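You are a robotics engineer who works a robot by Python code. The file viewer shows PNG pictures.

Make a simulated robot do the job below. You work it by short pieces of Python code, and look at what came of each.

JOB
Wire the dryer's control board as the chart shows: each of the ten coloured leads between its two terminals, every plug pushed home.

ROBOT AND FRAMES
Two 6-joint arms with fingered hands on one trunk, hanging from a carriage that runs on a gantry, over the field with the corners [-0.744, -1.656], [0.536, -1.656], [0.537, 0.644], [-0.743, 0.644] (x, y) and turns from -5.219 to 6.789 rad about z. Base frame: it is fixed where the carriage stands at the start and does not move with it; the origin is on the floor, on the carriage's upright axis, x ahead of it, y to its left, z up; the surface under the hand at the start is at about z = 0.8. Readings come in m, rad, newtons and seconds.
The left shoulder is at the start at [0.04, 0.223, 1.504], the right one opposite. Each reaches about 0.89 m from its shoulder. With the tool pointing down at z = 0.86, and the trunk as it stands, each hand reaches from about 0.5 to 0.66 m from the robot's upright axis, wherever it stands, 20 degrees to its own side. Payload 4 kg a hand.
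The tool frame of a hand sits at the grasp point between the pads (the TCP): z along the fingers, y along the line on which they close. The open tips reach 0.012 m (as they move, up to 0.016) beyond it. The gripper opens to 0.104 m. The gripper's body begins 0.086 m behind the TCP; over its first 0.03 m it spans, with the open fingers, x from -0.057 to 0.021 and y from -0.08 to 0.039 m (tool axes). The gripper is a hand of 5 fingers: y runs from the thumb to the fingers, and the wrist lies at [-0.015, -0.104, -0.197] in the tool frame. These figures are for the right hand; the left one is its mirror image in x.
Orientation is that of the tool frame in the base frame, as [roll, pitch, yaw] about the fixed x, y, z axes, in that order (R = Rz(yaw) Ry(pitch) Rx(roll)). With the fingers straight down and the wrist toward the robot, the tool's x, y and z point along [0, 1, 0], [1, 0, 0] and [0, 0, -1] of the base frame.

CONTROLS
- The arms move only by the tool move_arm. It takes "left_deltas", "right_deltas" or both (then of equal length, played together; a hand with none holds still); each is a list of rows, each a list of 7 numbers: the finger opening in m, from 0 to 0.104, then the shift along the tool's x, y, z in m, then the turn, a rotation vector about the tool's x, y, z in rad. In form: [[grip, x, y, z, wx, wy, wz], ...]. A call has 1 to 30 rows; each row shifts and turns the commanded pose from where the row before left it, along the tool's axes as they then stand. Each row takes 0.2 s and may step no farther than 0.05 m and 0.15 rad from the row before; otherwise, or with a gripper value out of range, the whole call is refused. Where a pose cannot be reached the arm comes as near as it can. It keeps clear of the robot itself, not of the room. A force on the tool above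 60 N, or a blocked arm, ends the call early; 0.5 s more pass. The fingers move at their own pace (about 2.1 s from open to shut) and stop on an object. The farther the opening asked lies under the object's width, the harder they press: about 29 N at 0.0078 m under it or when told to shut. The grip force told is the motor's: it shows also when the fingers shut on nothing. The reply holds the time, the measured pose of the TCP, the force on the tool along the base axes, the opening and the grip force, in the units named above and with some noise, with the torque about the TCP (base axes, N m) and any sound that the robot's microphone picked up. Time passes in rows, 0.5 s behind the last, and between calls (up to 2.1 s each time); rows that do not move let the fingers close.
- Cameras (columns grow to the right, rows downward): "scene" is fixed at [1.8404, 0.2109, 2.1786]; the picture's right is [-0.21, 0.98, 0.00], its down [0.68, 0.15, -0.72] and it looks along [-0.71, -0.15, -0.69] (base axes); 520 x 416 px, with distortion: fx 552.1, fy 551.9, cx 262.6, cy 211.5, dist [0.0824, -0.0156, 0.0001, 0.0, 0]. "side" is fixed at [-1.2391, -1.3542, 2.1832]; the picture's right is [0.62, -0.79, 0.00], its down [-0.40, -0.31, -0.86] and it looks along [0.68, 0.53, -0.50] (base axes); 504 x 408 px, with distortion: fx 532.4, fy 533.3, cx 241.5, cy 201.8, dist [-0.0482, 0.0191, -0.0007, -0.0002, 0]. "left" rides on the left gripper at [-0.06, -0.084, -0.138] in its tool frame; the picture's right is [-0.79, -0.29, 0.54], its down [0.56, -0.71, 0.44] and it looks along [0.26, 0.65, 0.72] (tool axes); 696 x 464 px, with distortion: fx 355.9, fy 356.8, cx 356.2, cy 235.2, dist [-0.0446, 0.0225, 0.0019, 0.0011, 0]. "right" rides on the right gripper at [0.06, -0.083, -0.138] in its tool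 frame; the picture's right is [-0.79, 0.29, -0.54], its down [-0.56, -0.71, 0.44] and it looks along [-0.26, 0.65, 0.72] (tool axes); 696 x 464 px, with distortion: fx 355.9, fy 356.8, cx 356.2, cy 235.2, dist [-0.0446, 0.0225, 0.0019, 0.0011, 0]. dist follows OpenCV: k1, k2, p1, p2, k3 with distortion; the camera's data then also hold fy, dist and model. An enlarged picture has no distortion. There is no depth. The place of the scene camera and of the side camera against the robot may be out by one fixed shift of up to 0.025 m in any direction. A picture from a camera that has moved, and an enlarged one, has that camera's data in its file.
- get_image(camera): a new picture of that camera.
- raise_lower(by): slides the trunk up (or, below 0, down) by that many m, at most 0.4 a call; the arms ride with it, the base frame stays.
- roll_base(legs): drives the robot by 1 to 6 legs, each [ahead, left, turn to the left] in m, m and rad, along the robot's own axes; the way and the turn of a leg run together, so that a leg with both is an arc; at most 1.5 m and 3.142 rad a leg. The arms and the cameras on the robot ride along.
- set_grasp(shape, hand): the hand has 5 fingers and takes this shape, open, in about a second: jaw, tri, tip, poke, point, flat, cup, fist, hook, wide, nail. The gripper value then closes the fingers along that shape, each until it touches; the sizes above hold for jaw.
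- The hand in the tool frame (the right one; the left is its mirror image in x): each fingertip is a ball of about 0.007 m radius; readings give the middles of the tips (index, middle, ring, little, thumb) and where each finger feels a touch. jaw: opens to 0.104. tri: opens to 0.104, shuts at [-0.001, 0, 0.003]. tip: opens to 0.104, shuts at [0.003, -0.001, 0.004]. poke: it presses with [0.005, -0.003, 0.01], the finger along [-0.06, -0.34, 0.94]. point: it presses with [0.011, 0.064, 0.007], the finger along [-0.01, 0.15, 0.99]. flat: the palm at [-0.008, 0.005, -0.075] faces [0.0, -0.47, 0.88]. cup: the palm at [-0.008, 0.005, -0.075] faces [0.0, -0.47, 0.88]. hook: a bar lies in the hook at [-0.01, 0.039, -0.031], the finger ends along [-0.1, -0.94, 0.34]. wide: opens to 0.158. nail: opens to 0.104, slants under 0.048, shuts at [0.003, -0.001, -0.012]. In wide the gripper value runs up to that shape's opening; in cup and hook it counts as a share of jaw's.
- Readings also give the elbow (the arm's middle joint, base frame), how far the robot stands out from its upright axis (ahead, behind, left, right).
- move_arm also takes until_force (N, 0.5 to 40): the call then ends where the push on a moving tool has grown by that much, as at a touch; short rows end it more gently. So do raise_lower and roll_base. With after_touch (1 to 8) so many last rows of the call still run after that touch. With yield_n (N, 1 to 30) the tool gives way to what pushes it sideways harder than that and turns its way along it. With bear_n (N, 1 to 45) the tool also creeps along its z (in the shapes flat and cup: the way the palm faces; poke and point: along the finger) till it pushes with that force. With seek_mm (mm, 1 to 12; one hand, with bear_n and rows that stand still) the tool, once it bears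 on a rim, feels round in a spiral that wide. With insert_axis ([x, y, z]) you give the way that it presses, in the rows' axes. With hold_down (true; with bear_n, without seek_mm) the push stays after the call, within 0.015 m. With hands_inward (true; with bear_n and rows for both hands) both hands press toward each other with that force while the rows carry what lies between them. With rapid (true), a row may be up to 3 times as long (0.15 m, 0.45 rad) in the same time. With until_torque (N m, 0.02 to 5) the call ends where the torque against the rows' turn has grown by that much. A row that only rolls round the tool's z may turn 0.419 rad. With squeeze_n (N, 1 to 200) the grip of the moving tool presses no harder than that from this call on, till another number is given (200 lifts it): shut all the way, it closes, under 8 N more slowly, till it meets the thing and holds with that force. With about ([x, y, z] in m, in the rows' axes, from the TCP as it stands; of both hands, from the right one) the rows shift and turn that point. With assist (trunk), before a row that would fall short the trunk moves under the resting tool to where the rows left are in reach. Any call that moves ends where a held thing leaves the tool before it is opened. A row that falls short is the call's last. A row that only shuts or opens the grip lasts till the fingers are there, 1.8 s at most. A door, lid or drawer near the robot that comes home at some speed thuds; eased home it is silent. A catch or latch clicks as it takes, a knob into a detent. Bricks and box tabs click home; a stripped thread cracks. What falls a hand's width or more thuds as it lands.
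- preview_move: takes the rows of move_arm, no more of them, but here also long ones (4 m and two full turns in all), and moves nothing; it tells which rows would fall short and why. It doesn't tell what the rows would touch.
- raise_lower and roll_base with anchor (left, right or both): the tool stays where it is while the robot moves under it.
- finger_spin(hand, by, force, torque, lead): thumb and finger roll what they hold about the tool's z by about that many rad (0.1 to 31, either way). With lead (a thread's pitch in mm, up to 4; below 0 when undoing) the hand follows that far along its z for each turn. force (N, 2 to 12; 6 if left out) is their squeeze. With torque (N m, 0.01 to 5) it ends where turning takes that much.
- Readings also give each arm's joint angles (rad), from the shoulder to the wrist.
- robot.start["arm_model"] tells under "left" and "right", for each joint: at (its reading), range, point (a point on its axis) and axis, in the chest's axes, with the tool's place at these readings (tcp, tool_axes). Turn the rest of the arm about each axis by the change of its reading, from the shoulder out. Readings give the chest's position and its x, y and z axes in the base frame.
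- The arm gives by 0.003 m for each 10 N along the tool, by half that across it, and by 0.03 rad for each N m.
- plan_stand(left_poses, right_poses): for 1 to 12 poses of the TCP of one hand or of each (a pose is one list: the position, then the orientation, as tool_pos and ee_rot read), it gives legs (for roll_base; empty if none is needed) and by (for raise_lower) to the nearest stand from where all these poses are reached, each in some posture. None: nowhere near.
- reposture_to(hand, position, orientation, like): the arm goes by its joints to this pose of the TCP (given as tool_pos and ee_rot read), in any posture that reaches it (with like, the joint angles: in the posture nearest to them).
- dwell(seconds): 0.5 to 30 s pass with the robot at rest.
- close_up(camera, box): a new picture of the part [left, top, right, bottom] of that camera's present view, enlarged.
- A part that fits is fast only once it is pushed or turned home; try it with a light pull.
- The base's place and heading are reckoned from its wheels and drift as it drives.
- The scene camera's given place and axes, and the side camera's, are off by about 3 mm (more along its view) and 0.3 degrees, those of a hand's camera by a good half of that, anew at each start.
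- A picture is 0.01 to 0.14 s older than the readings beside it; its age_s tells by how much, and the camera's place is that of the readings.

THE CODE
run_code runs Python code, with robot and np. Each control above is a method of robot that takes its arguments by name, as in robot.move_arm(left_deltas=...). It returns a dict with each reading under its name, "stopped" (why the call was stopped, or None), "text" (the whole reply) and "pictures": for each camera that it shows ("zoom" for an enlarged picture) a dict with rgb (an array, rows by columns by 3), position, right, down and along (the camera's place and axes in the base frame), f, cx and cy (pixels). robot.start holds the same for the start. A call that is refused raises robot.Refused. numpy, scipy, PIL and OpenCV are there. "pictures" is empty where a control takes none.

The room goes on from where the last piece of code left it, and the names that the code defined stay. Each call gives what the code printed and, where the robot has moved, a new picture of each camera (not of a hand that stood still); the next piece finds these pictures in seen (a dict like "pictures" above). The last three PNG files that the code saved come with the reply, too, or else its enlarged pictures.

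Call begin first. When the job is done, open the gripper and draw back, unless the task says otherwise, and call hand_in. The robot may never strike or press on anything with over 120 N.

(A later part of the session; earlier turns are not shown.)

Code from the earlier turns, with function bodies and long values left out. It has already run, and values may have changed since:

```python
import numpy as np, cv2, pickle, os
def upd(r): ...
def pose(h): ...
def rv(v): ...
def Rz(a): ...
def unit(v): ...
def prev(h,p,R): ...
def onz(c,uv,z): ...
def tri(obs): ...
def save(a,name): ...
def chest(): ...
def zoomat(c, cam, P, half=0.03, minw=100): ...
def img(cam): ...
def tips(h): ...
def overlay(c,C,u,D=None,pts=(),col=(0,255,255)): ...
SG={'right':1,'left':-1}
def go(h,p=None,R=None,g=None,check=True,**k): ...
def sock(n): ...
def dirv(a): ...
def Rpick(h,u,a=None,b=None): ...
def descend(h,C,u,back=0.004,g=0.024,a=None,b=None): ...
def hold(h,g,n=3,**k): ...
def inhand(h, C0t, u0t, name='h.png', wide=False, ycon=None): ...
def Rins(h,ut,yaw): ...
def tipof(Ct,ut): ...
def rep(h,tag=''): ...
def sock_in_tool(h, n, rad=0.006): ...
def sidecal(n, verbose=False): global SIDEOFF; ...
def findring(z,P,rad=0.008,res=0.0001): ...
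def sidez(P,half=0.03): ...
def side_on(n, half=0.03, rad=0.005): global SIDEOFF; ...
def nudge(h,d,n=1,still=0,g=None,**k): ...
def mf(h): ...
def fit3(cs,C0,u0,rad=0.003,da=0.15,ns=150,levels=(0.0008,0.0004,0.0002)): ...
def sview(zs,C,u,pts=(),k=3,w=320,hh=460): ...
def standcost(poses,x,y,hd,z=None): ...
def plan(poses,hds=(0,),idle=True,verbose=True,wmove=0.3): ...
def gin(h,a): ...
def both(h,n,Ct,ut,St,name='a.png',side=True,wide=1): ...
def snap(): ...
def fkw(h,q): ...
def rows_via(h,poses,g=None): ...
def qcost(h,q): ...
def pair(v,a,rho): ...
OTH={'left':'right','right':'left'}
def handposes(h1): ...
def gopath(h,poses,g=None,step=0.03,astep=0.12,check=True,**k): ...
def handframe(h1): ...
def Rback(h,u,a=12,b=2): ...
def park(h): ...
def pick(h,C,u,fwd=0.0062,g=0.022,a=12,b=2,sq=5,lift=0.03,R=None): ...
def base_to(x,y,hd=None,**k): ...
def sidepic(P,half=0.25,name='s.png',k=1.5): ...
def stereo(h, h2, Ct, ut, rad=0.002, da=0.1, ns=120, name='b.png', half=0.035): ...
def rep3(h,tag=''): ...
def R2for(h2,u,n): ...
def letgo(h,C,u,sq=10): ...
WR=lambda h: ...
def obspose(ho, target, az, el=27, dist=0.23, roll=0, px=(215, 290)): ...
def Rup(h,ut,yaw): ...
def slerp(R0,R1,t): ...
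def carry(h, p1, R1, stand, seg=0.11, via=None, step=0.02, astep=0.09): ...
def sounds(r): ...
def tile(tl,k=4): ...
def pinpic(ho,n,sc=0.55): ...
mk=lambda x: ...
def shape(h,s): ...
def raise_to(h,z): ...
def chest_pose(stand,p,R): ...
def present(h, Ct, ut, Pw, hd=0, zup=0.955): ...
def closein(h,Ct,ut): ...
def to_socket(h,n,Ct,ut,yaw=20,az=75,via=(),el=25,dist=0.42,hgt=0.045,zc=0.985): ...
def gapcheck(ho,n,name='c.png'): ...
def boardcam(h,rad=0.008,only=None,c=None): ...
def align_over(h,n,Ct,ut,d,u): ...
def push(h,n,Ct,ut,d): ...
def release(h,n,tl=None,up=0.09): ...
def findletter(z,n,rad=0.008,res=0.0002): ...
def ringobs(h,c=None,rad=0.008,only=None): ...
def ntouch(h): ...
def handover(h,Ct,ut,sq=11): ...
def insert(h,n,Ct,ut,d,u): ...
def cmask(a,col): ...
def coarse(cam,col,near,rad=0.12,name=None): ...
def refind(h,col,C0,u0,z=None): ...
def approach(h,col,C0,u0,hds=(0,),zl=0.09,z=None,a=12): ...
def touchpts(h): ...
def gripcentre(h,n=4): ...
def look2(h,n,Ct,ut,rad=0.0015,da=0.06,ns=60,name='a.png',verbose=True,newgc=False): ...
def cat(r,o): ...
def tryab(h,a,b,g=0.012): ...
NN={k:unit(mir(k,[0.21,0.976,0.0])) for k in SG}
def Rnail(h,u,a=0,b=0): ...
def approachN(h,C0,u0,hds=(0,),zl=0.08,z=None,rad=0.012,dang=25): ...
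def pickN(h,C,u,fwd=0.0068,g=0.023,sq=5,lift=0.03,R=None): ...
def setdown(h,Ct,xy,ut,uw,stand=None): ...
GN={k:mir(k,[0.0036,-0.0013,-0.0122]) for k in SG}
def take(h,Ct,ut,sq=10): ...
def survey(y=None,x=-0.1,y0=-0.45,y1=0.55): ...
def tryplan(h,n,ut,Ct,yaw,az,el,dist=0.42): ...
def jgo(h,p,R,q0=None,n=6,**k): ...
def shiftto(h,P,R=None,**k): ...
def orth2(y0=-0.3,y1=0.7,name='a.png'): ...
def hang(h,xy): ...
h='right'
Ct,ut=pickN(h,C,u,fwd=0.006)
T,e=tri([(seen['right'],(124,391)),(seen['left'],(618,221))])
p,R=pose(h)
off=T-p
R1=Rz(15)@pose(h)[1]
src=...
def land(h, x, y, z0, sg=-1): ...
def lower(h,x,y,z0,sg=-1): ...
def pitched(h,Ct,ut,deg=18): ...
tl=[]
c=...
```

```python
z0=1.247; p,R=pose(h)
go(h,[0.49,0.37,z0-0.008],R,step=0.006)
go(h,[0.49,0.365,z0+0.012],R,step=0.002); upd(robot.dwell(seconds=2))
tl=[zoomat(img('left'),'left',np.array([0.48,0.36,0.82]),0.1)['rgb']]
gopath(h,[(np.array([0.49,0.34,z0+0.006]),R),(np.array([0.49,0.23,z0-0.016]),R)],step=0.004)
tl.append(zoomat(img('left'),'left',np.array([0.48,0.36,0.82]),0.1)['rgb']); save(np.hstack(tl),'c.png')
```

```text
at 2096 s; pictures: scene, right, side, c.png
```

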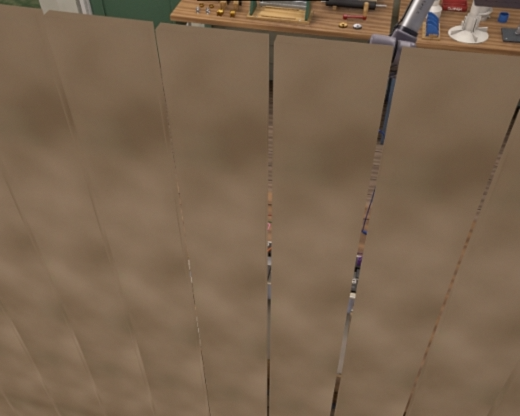

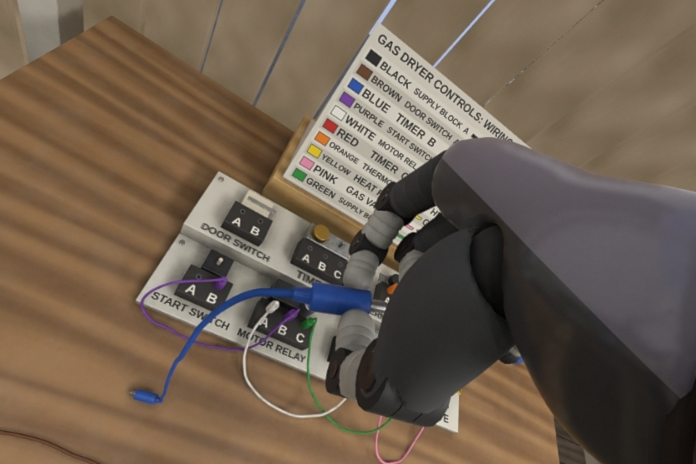

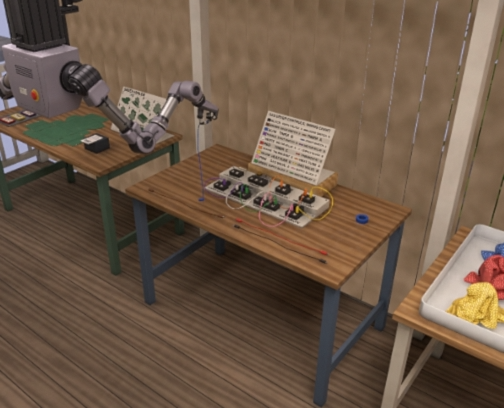

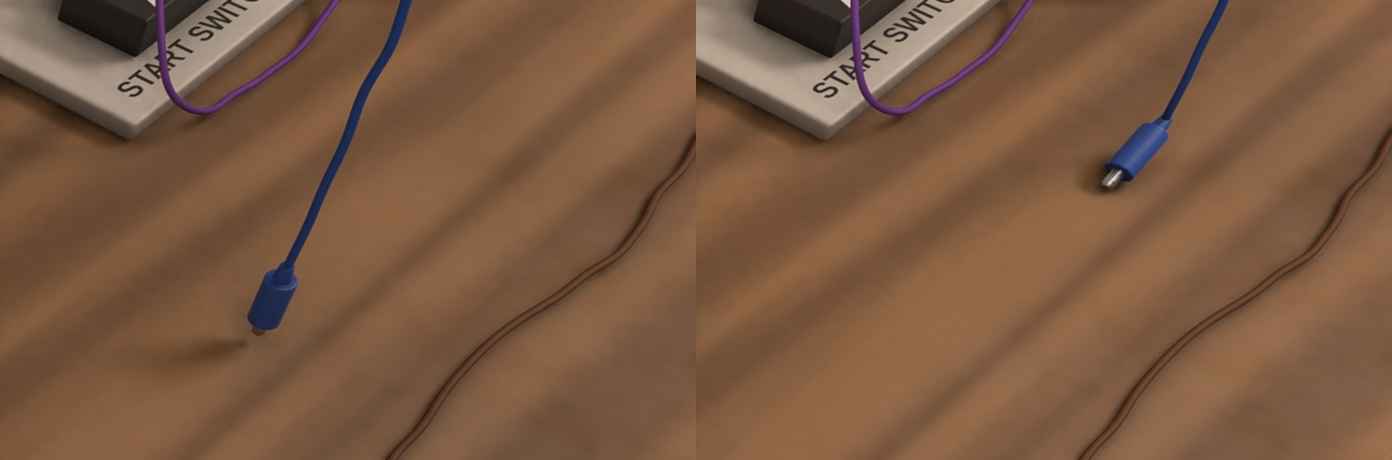

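```python
lower(h,0.49,0.38,z0)
Ct,ut=pitched(h,Ct,ut)
Ct,ut=present(h,Ct,ut,(0.47,-0.02))
```

```text
[-0.0746  0.4398  1.3547] [0.4911 0.06   0.9773]
presented t 2127.3 w 0.0081 gf 4.6 F [0.1, 0.7, -0.3] tips [  7.4   8.9 -12.1   0.  -13.9 -14. ] touch [[0.0048, 0.0046, -0.0122], -, -, -, [0.0021, -0.0074, -0.012]] 
stereo Ct [ 9.5 -4.8 -9.9] ut [-0.894  0.298 -0.335] cam2 shift -1.8 score 0.44
at 2132 s; pictures: scene, right, left, side, a.png
```

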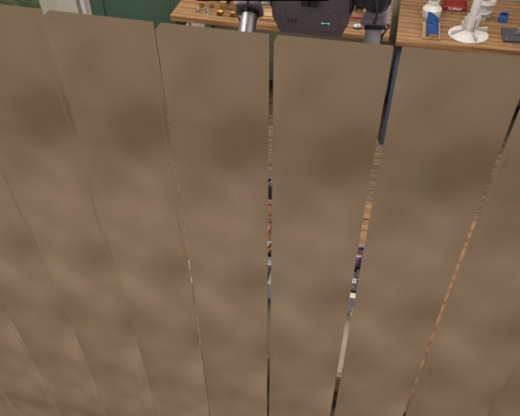

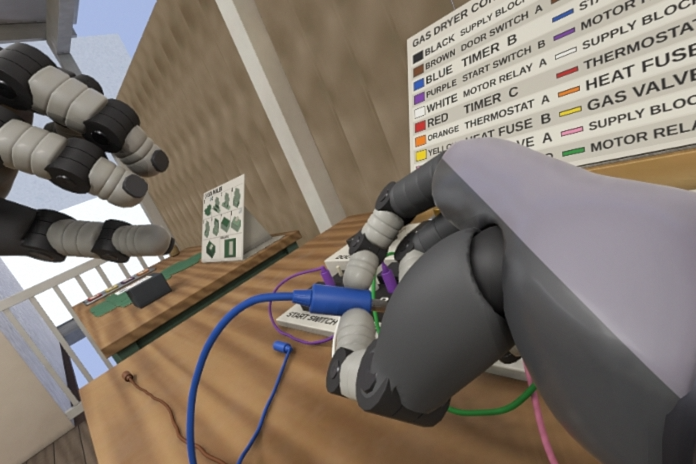

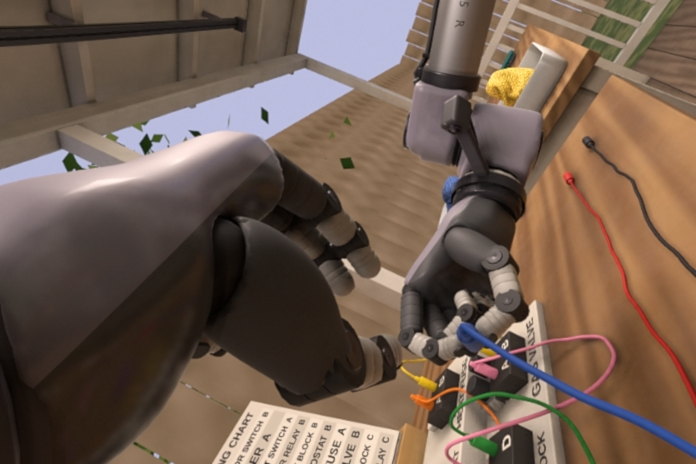

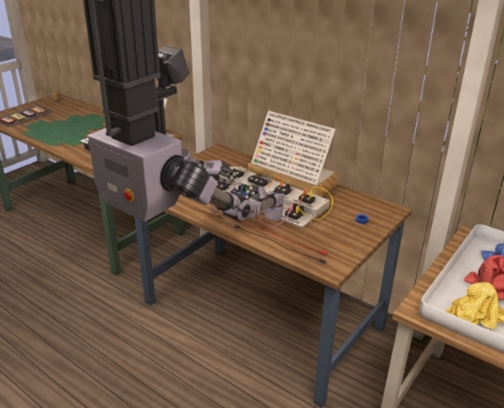

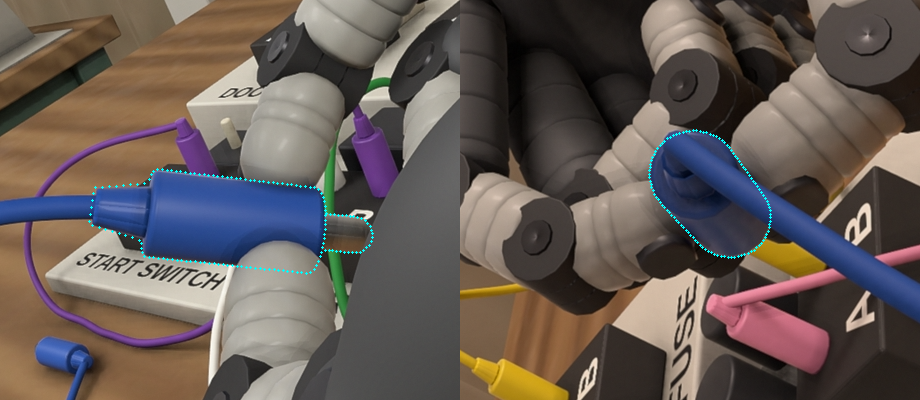

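```python
Ct,ut=handover(h,Ct,ut); h='left'
Ct,ut,d,u=to_socket(h,'TimerB',Ct,ut,yaw=20,az=70,el=26,via=[(0.56,0.10,1.0)],zc=0.99)
zr=zoomat(img('right'),'right',np.array([0.79,0.125,0.885]),0.05); zl=zoomat(img('left'),'left',np.array([0.79,0.11,0.875]),0.04)
save(np.hstack([zl['rgb'],zr['rgb']]),'c.png')
```

```text
stereo Ct [ 9.4 -4.9 -9.6] ut [-0.906  0.265 -0.33 ] cam2 shift -2.4 score 0.35
pinch ahead 6.3, take behind 8.7 w 0.0083
in [-1.2  0.3 -1. ] None
shut t 2141.2 w 0.0037 gf 6.2 F [-0.4, 0.3, 0.1] tips [ -7.2   5.8   3.4  10.1   8.    4.6  -0.1 -12.6   2.7] touch [[-0.0024, 0.0035, 0.0036], [0.0071, 0.0031, 0.0042], -, -, [0.0019, -0.0088, 0.0029]] 
held t 2146.0 w 0.0035 gf 8.4 F [0.9, 0.1, -0.5] tips [ -4.9   6.5   5.5  10.1   8.    4.6  -0.1 -12.6   2.7] touch [[-0.0012, 0.0037, 0.0041], [0.0071, 0.0033, 0.0041], -, -, [0.0009, -0.0072, 0.0032]] 
stereo Ct [ 3.4 -3.9 13.9] ut [ 0.205 -0.113  0.972] cam2 shift -0.6 score 0.24
 t 2164.8 w 0.0018 gf 7.6 F [0.5, -0.5, -0.3] tips [ -6.4   5.5   3.2  10.1   8.    4.6   0.8 -12.8   3.6] touch [[-0.0019, 0.0028, 0.0049], [0.0068, 0.0044, 0.0038], -, -, [0.0017, -0.0065, 0.0027]] 
locate 11 OFF mm/mrad [ 0.9907 -0.4765 -1.0314 -0.0048] rms 0.11
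grip centre [ 2.9 -0.6  3.5]
look 6 11 axis [ 0.007 -0.204] tip->socket [ -2.8   5.3 -46.8] Ct [ 3.4 -0.5 12.6] score 0.35 pen 0.008
at 2169 s; pictures: scene, right, left, side, b.png, a.png, c.png
```

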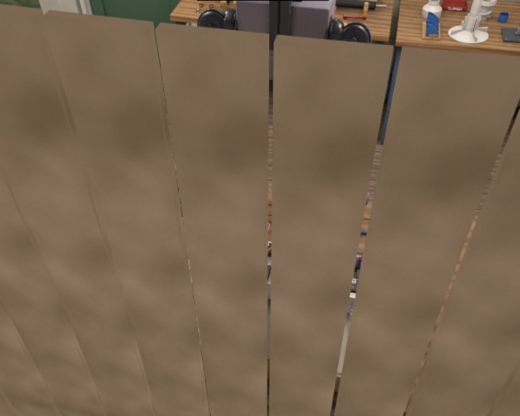

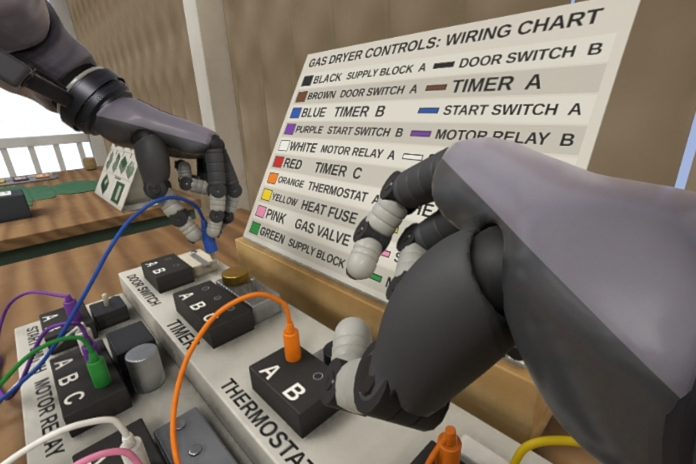

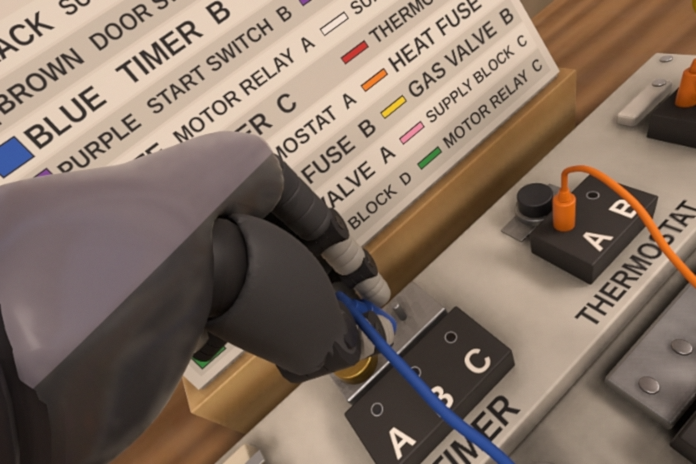

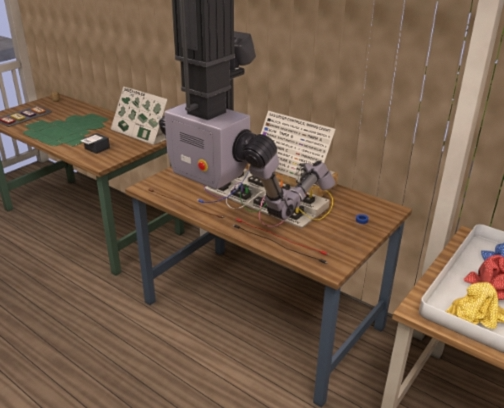

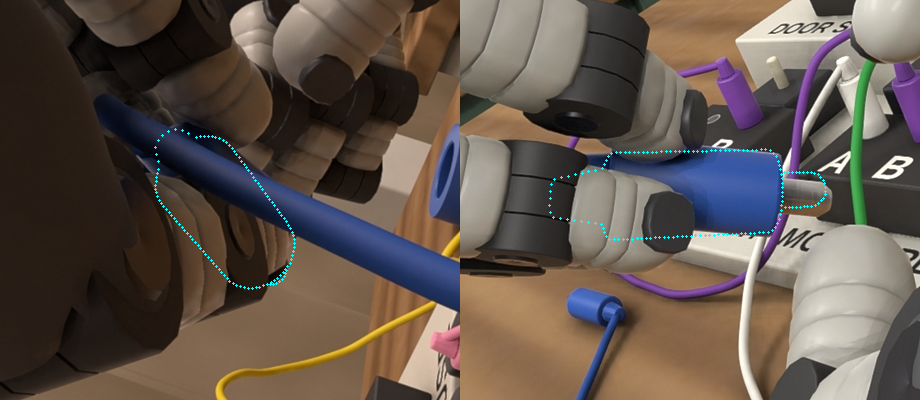

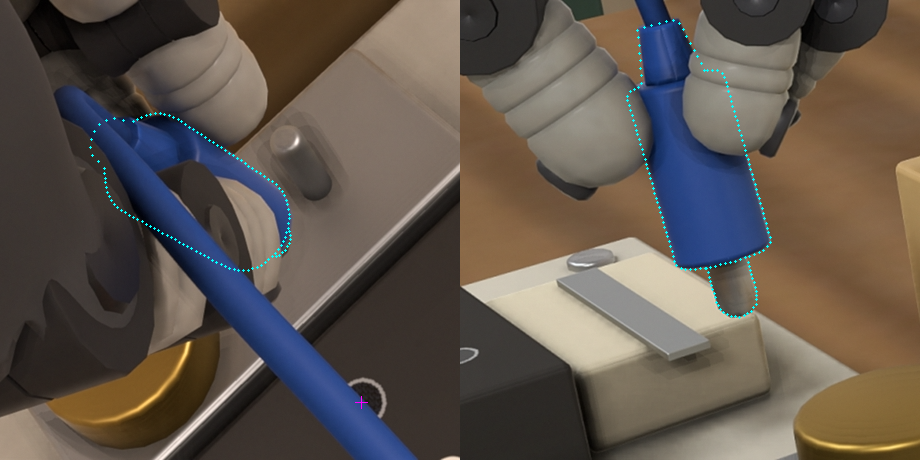

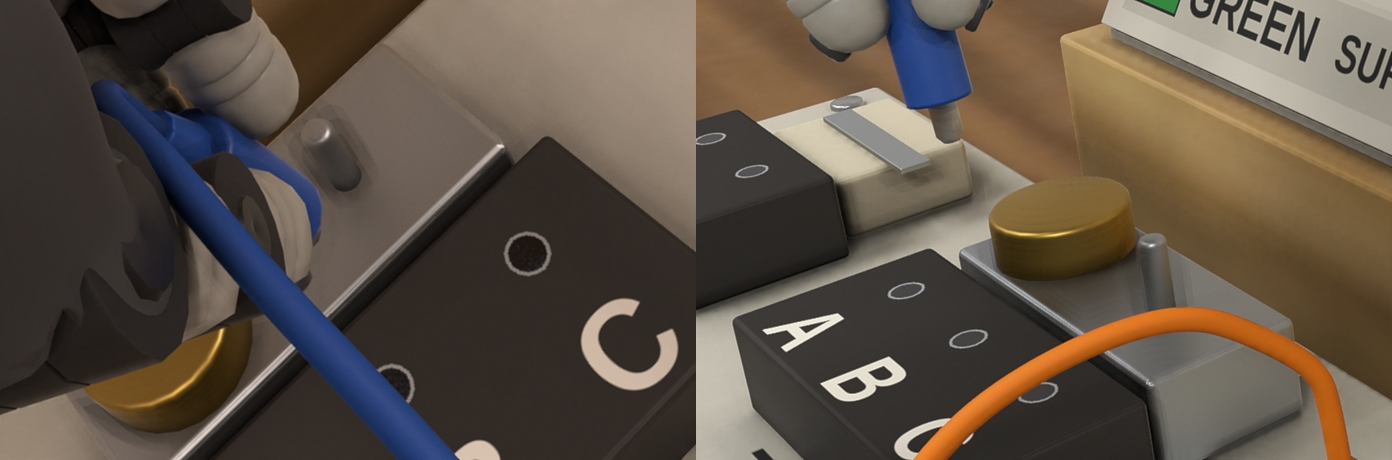

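```python
print('post top',tri([(zl,(316,130)),(zr,(456,243))]))
for z in (0.876,0.880,0.884): print('knob front edge at',z,onz(zr,(294,215),z).round(3),onz(zr,(364,205),z).round(3))
rep3(h)
p,R=pose(h); Q=rv(np.cross(u,[0,0,-1.])); R1=Q@R
tp=p+R@tipof(Ct,ut)
go(h,tp+d+[0,0,0.035]-R1@tipof(Ct,ut),R1,step=0.008,astep=0.05)
Ct,ut,d,u=look2(h,'TimerB',Ct,ut,rad=0.002,da=0.1,ns=150,newgc=True)
```

```text
post top (array([0.8028, 0.1025, 0.8845]), array([0.0002, 0.0002]))
knob front edge at 0.876 [0.792 0.161 0.876] [0.806 0.153 0.876]
knob front edge at 0.88 [0.789 0.152 0.88 ] [0.802 0.145 0.88 ]
knob front edge at 0.884 [0.785 0.144 0.884] [0.799 0.137 0.884]
 t 2169.0 w 0.0018 gf 8.4 F [0.0, -0.6, 0.6] tips [ -6.4   5.5   3.2  10.1   8.    4.6   0.8 -12.8   3.6] touch [[-0.0019, 0.0039, 0.0035], [0.0065, 0.0046, 0.0038], -, -, [0.0023, -0.0067, 0.003]] 
grip centre [ 3.1 -0.6  3.9]
look 8 11 axis [-0.001 -0.005] tip->socket [ -0.4   0.3 -35.7] Ct [ 3.4 -0.7 12.6] score 0.34 pen 0.001
at 2173 s; pictures: scene, left, side, a.png
```

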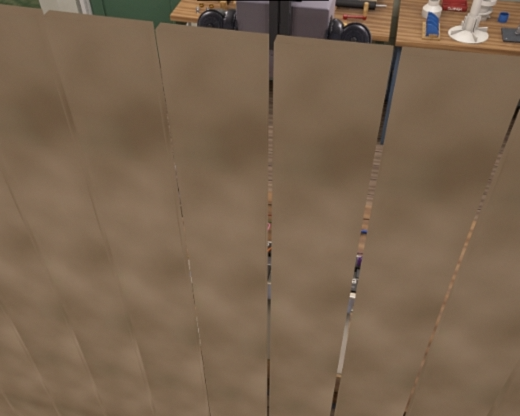

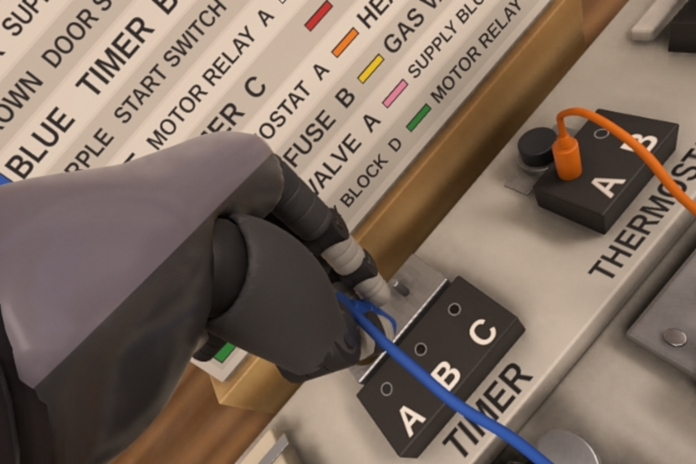

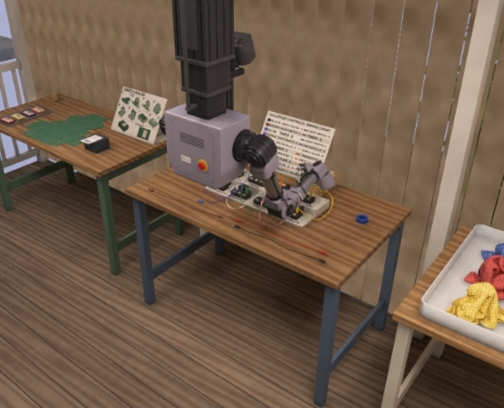

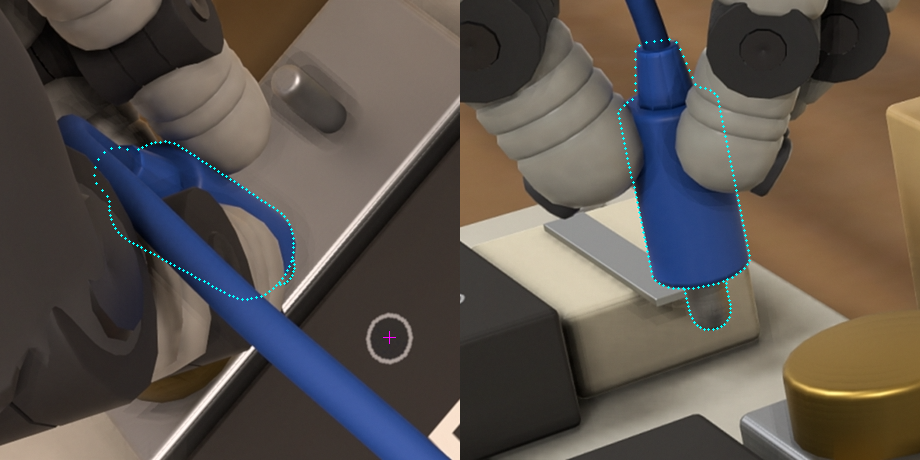

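```python
insert(h,'TimerB',Ct,ut,d,u)
```

```text
look 7 11 axis [0.006 0.011] tip->socket [  0.5  -1.  -20. ] Ct [ 3.3 -0.7 12.7] score 0.34 pen 0.000
look 6 11 axis [ 0.001 -0.001] tip->socket [ 0.3 -0.8 -7.2] Ct [ 3.3 -0.9 12.6] score 0.33 pen 0.000
look 6 11 axis [0.001 0.   ] tip->socket [ 0.   0.3 -5.2] Ct [ 3.2 -1.  12.4] score 0.33 pen 0.000
look 6 9 axis [-0.036  0.005] tip->socket [0.3 0.4 2.2] Ct [ 3.  -1.4 11.8] score 0.33 pen 0.001
   F [-0.79 -0.37  3.23]
look 6 7 axis [-0.014  0.066] tip->socket [ 0.1 -0.   4.4] Ct [ 3.  -1.7 11.1] score 0.31 pen 0.005
   F [-1.01  0.01  9.17]
Fz 1.9 2.5 3.2 4.0 5.0 5.6 5.5 7.2 9.2 9.3 11.2 11.0 9.2 SNAP F [-0.93 -0.86  9.18]
seated at [-2.86 -0.34 12.05]
eased [1.44 0.21 0.92]
gap -0.4 mm, lean -0.3 deg, score 0.46, rings 9
at 2201 s; pictures: scene, left, side, a.png, b.png
```

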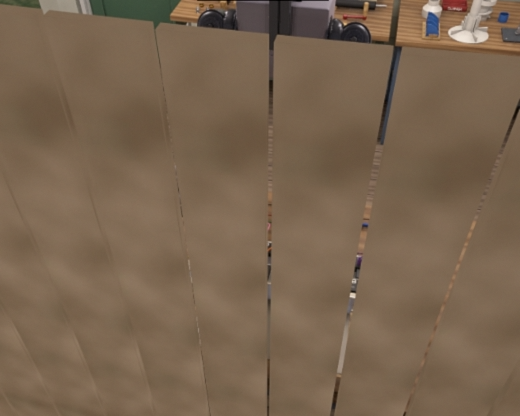

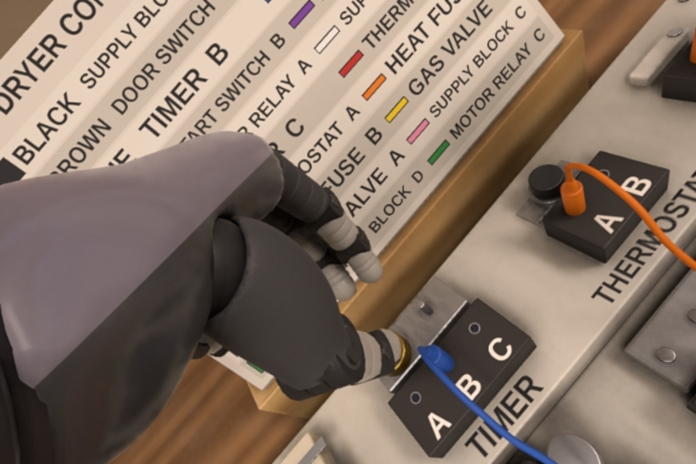

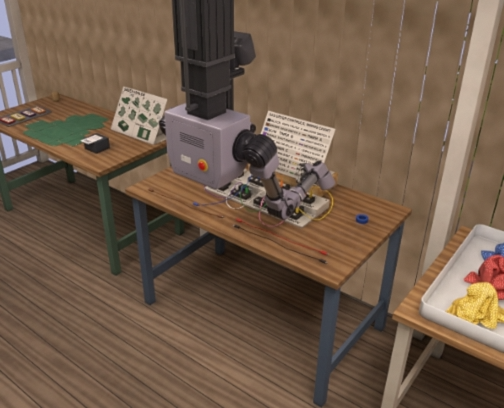

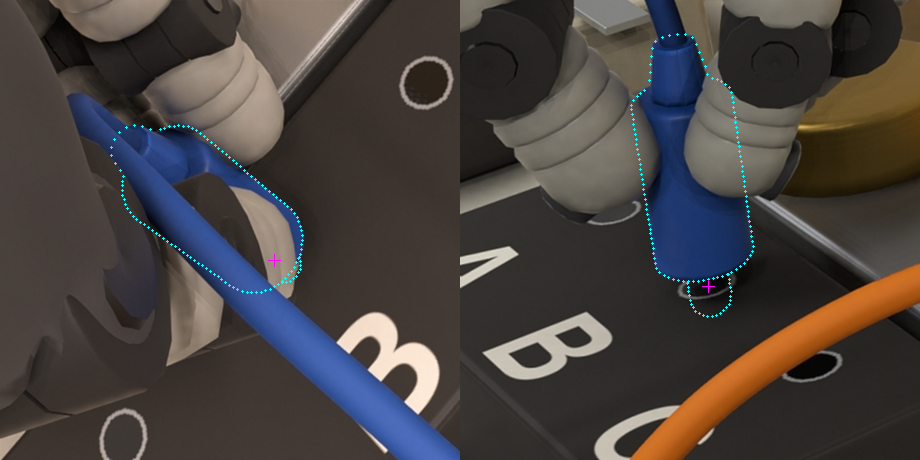

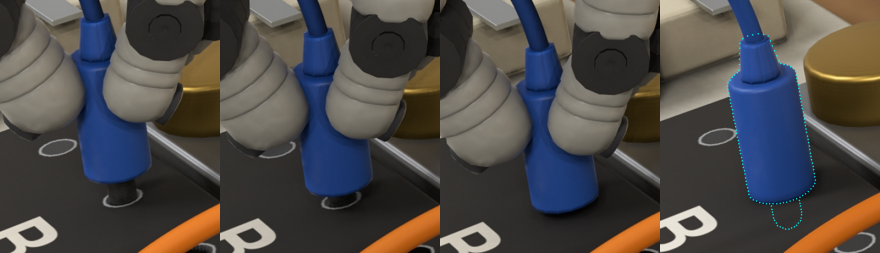

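```python
survey(0.28,-0.05,y0=-0.3,y1=0.7)
zl=zoomat(img('left'),'left',np.array([0.63,0.29,0.85]),0.06); zr=zoomat(img('right'),'right',np.array([0.63,0.29,0.85]),0.06)
save(np.hstack([overlay(z,None,None,pts=[sock('StartA'),sock('StartA')+[0,0,0.03]]) for z in (zl,zr)]),'b.png')
```

```text
at 2212 s; pictures: scene, right, left, side, a.png, b.png
```

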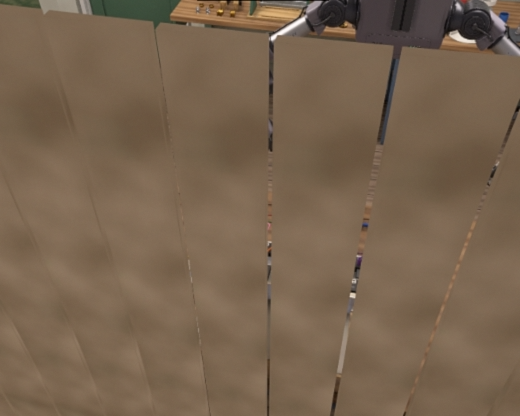

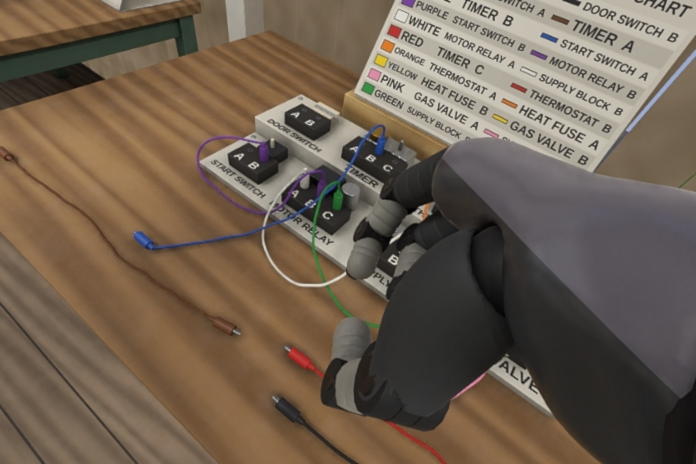

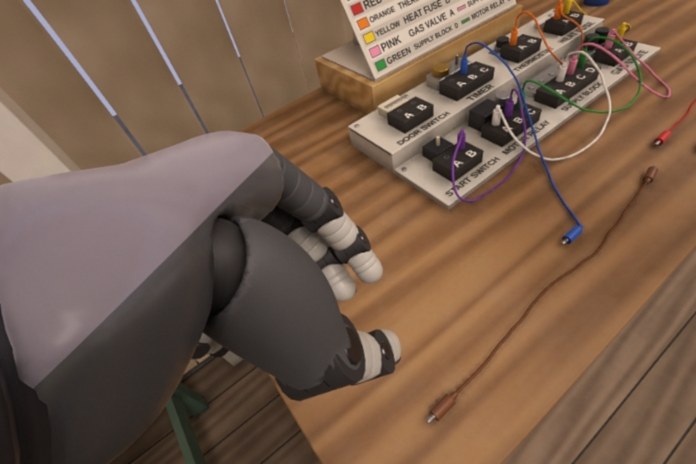

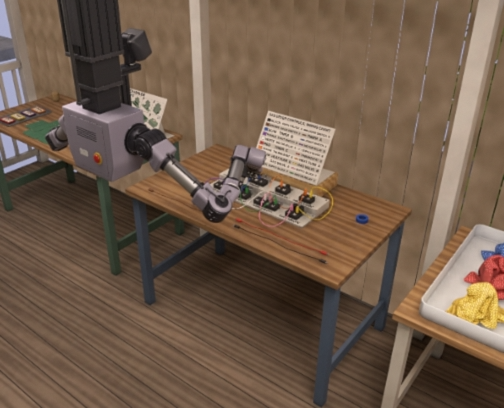

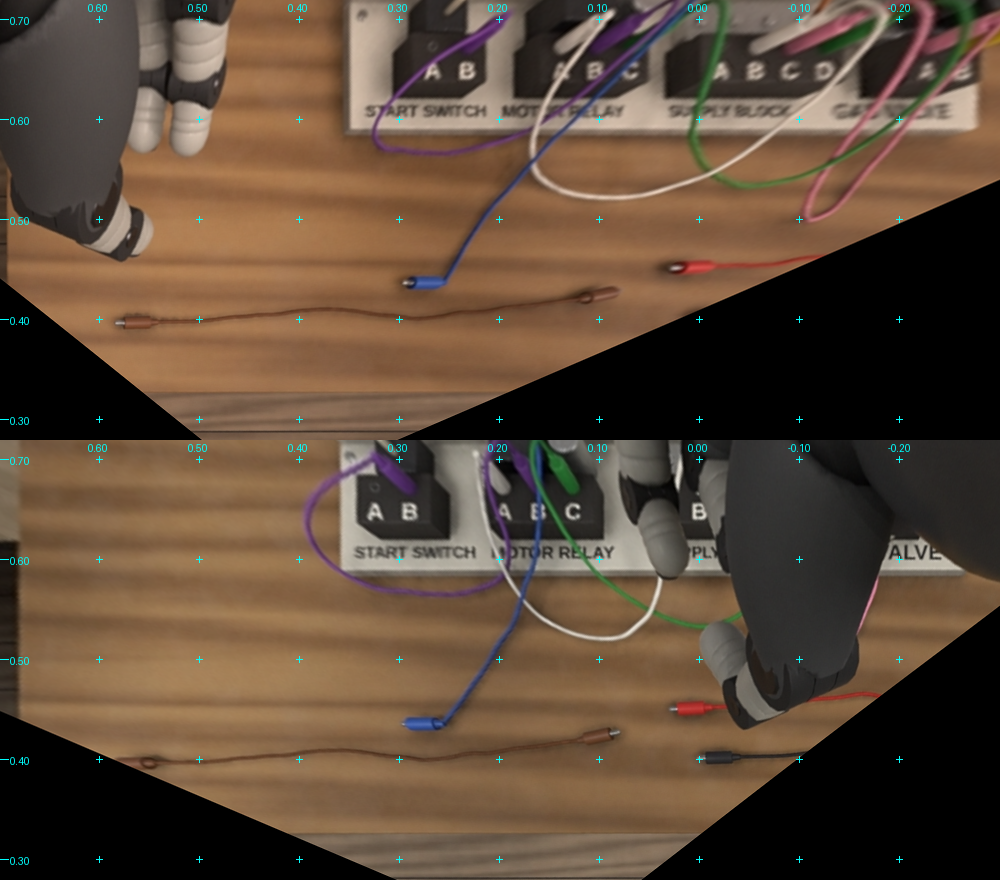

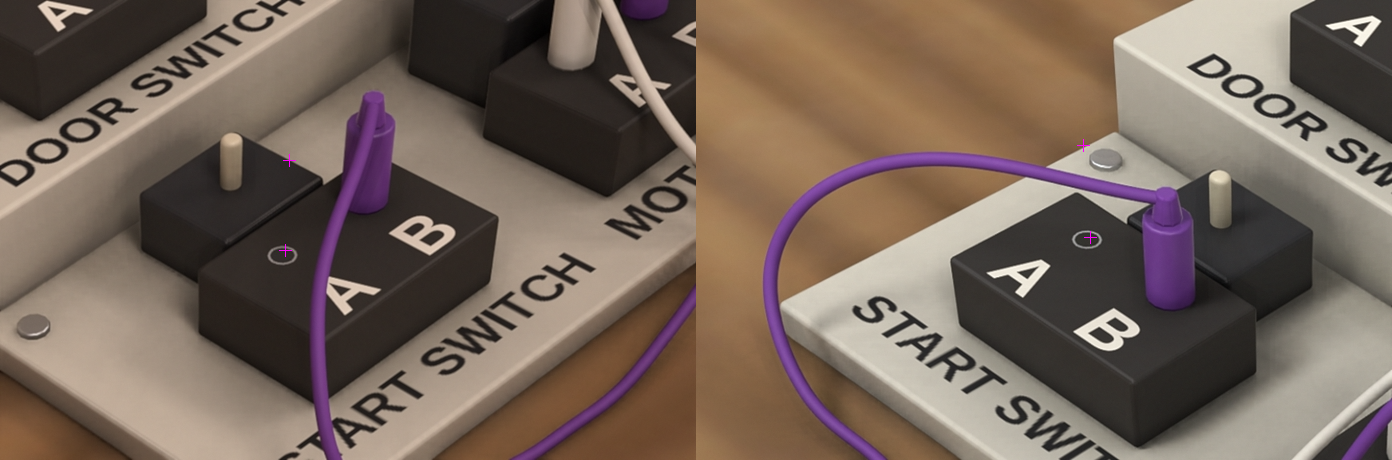

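```python
def dense(P,n=25):
    P=np.array(P,float); return np.vstack([np.linspace(a,b,n,endpoint=False) for a,b in zip(P[:-1],P[1:])])
def curve(z1,P1,z2,P2):
    D=dense(P2); out=[]
    for a in P1:
        r=[tri([(z1,a),(z2,b)]) for b in D]; X,e=min(r,key=lambda t:t[1].sum()); out.append(np.r_[X,e.sum()])
    return np.array(out)
K=curve(zr,[(440,194),(400,186),(365,178),(330,171),(290,163),(250,159),(170,168)],zl,[(374,112),(366,142),(350,185),(328,245),(318,300),(320,380)])
print(np.c_[K,np.hypot(*(K[:,:2]-sock('StartA')[:2]).T)].round(4))
```

```text
[[0.6424 0.2684 0.8679 0.     0.026 ]
 [0.6367 0.2769 0.8684 0.0001 0.0203]
 [0.6321 0.2848 0.8687 0.     0.0181]
 [0.6276 0.2928 0.8685 0.0001 0.0202]
 [0.6225 0.3019 0.8684 0.0002 0.0266]
 [0.6174 0.3111 0.8672 0.0002 0.0349]
 [0.6052 0.3283 0.8606 0.     0.0547]]
at 2212 s; pictures: none, as the robot has not moved
```

```python
h='left'
C,u,s=approachN(h,(0.436,0.277),dirv(90))
assert s>0.42
Ct,ut=pickN(h,C,u,fwd=0.006)
p,R=pose(h); go(h,[p[0],p[1]-0.03,0.94],R,step=0.012)
Ct,ut=present(h,Ct,ut,(0.46,0.10))
```

```text
stand [-0.1  -0.12  0.  ]
plug [0.4368 0.2758 0.806 ] ang 90.2 score 0.51
down: off [0.5 0.7 1.7] touch [[-0.0082, 0.0143, -0.0052], -, -, -, -] stop True
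shut t 2235.6 w 0.0084 gf 5.0 F [-1.0, -0.5, 4.8] tips [ -7.1   7.7 -12.3  -0.3 -13.5 -12.5] touch [[-0.0058, 0.0044, -0.0116], -, -, -, [-0.003, -0.0093, -0.0102]] 
Ct [-10.5  -2.6 -10.8]
lift t 2236.9 w 0.0076 gf 4.6 F [-0.3, -0.1, -0.8] tips [ -7.1   7.7 -12.3  -0.3 -13.5 -12.5] touch [[-0.0053, 0.0036, -0.0111], -, -, -, [-0.002, -0.0085, -0.0119]] 
presented t 2252.0 w 0.0082 gf 5.0 F [0.7, 0.0, -0.4] tips [ -7.    9.5 -11.4  -0.3 -13.5 -12.5] touch [[-0.0049, 0.0043, -0.012], -, -, -, [-0.0016, -0.0085, -0.0121]] 
stereo Ct [-10.   -3.7 -10.9] ut [ 0.963  0.269 -0.019] cam2 shift 0.3 score 0.45
at 2256 s; pictures: scene, right, left, side, f.png, a.png
```

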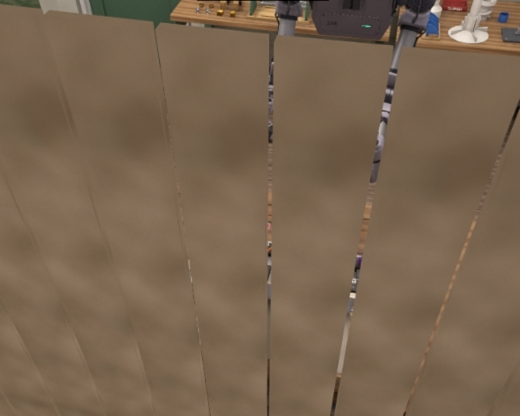

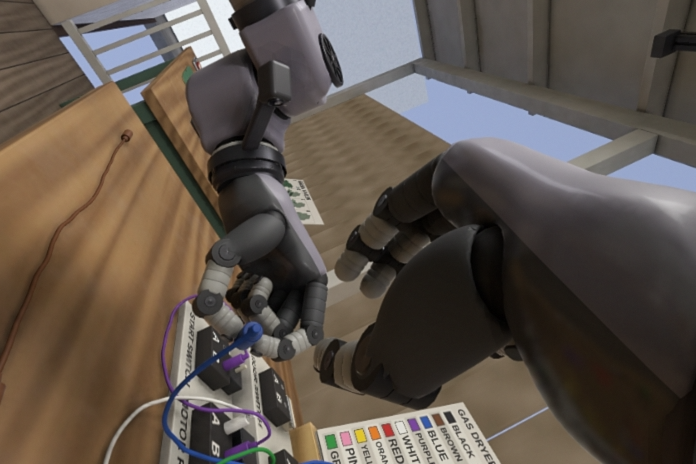

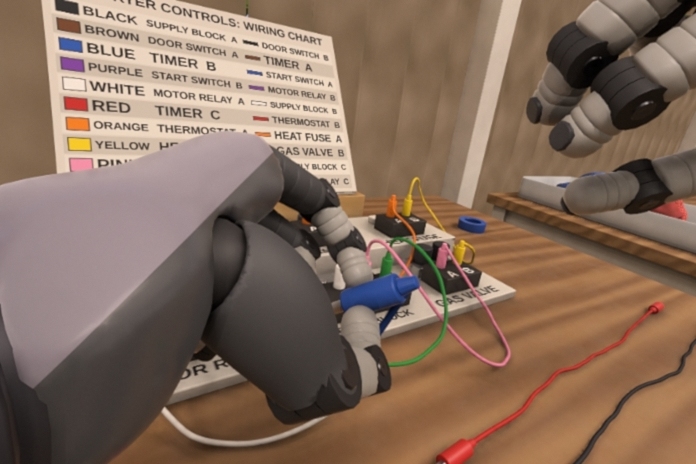

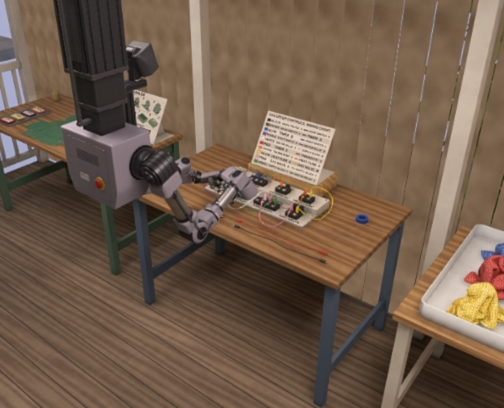

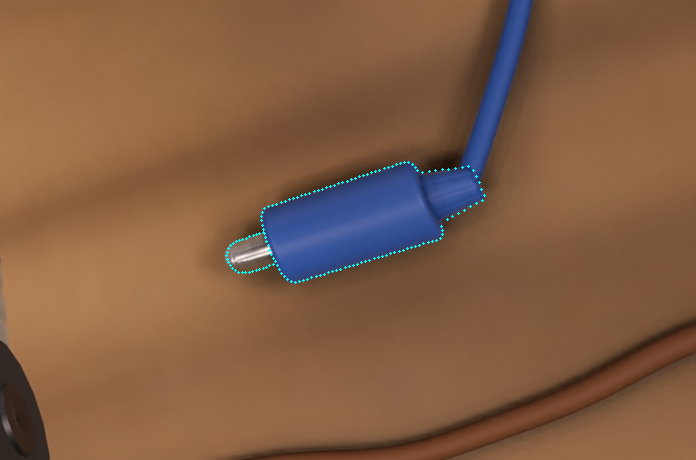

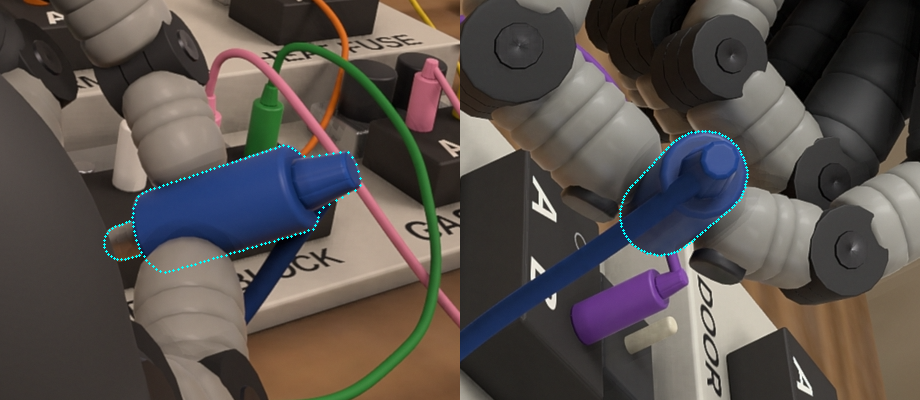

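```python
def corddir(h,Ct,ut,pl,PR):
    p,R=pose(h); C,u=p+R@Ct,R@ut; T=tips(h); n=R@unit(T[0]-T[4]); R2=R2for(OTH[h],u,n)
    K=curve(seen[h],[pl],seen[OTH[h]],PR)[0]; v=R2.T@(K[:3]-(C-u*0.019))
    print('err %.4f'%K[3],'cord in taker axes',(v*1000).round(1),'off the thumb by %.0f deg'%np.degrees(np.arctan2(v[0]*SG[OTH[h]],-v[1])),'from the pin direction %.0f'%np.degrees(np.arccos(unit(v)[2])))
corddir(h,Ct,ut,(385,324),[(250,335),(215,358),(180,385),(168,405)])
```

```text
err 0.0001 cord in taker axes [  9.1 -14.6  22.3] off the thumb by 32 deg from the pin direction 38
at 2256 s; pictures: none, as the robot has not moved
```

```python
c=chest()[0]; base_to(c[0]+0.05,c[1]+0.02); upd(robot.dwell(seconds=1.5))
Ct,ut,_,_=stereo(h,'right',Ct,ut,name='a.png')
```

```text
stereo Ct [-10.1  -3.9 -11.1] ut [ 0.964  0.266 -0.015] cam2 shift 1.0 score 0.45
at 2259 s; pictures: scene, right, left, side, a.png
```

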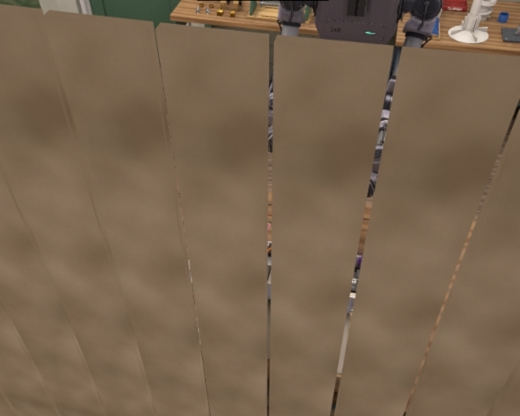

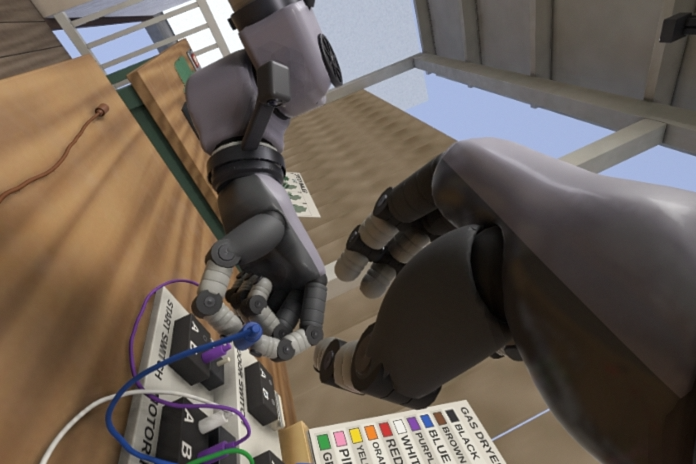

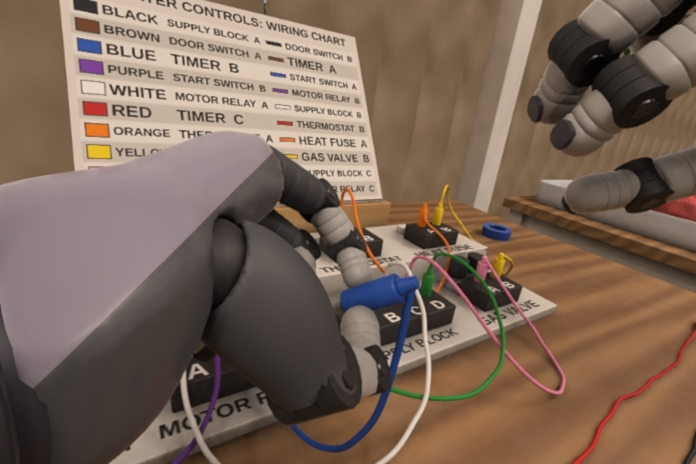

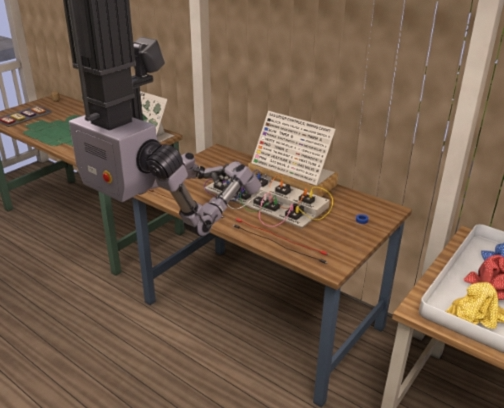

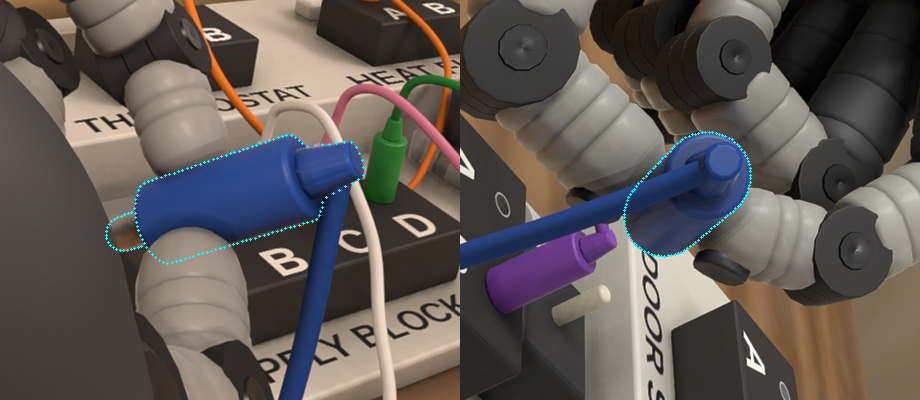

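```python
Ct,ut=handover(h,Ct,ut); h='right'
Ct,ut,d,u=to_socket(h,'StartA',Ct,ut,yaw=12,az=78,el=22,via=[(0.55,0.28,1.0)],zc=0.99)
```

```text
stereo Ct [ -9.9  -3.6 -10.7] ut [ 0.962  0.272 -0.008] cam2 shift 1.5 score 0.40
pinch ahead 5.4, take behind 9.0 w 0.0077
in [-0.9  1.4  0.5] None
shut t 2266.2 w 0.0009 gf 8.1 F [-0.2, 0.6, -0.5] tips [  5.6   7.9   3.8  -9.6   4.8   5.   -0.4 -12.7   3.1] touch [[0.0029, 0.0043, 0.0038], [-0.006, 0.0022, 0.0034], -, -, [-0.0002, -0.0075, 0.0037]] 
held t 2271.5 w 0.0007 gf 11.2 F [0.5, 0.7, -0.1] tips [  5.7   6.6   4.4 -10.2   4.1   4.2  -0.4 -12.7   3.1] touch [[0.0026, 0.0036, 0.0039], [-0.0055, 0.0023, 0.0034], -, -, [0.0005, -0.009, 0.0039]] 
stereo Ct [-1.1 -1.5 12.7] ut [-0.016 -0.028  0.999] cam2 shift -0.0 score 0.31
 t 2290.9 w 0.0008 gf 11.2 F [-1.6, 0.1, 0.7] tips [  5.7   6.6   4.4 -10.2   4.1   4.2  -0.4 -12.7   3.1] touch [[0.0032, 0.0033, 0.0042], [-0.006, 0.0015, 0.0048], -, -, [0.0001, -0.0079, 0.0045]] 
locate 12 OFF mm/mrad [ 1.6315  0.141  -0.2097  2.6976] rms 0.14
grip centre [-0.7 -1.5  4.3]
look 4 12 axis [-0.004  0.002] tip->socket [ -1.1  -0.2 -46.2] Ct [-0.9 -1.4 12.7] score 0.32 pen 0.001
at 2293 s; pictures: scene, right, left, side, b.png, a.png
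```

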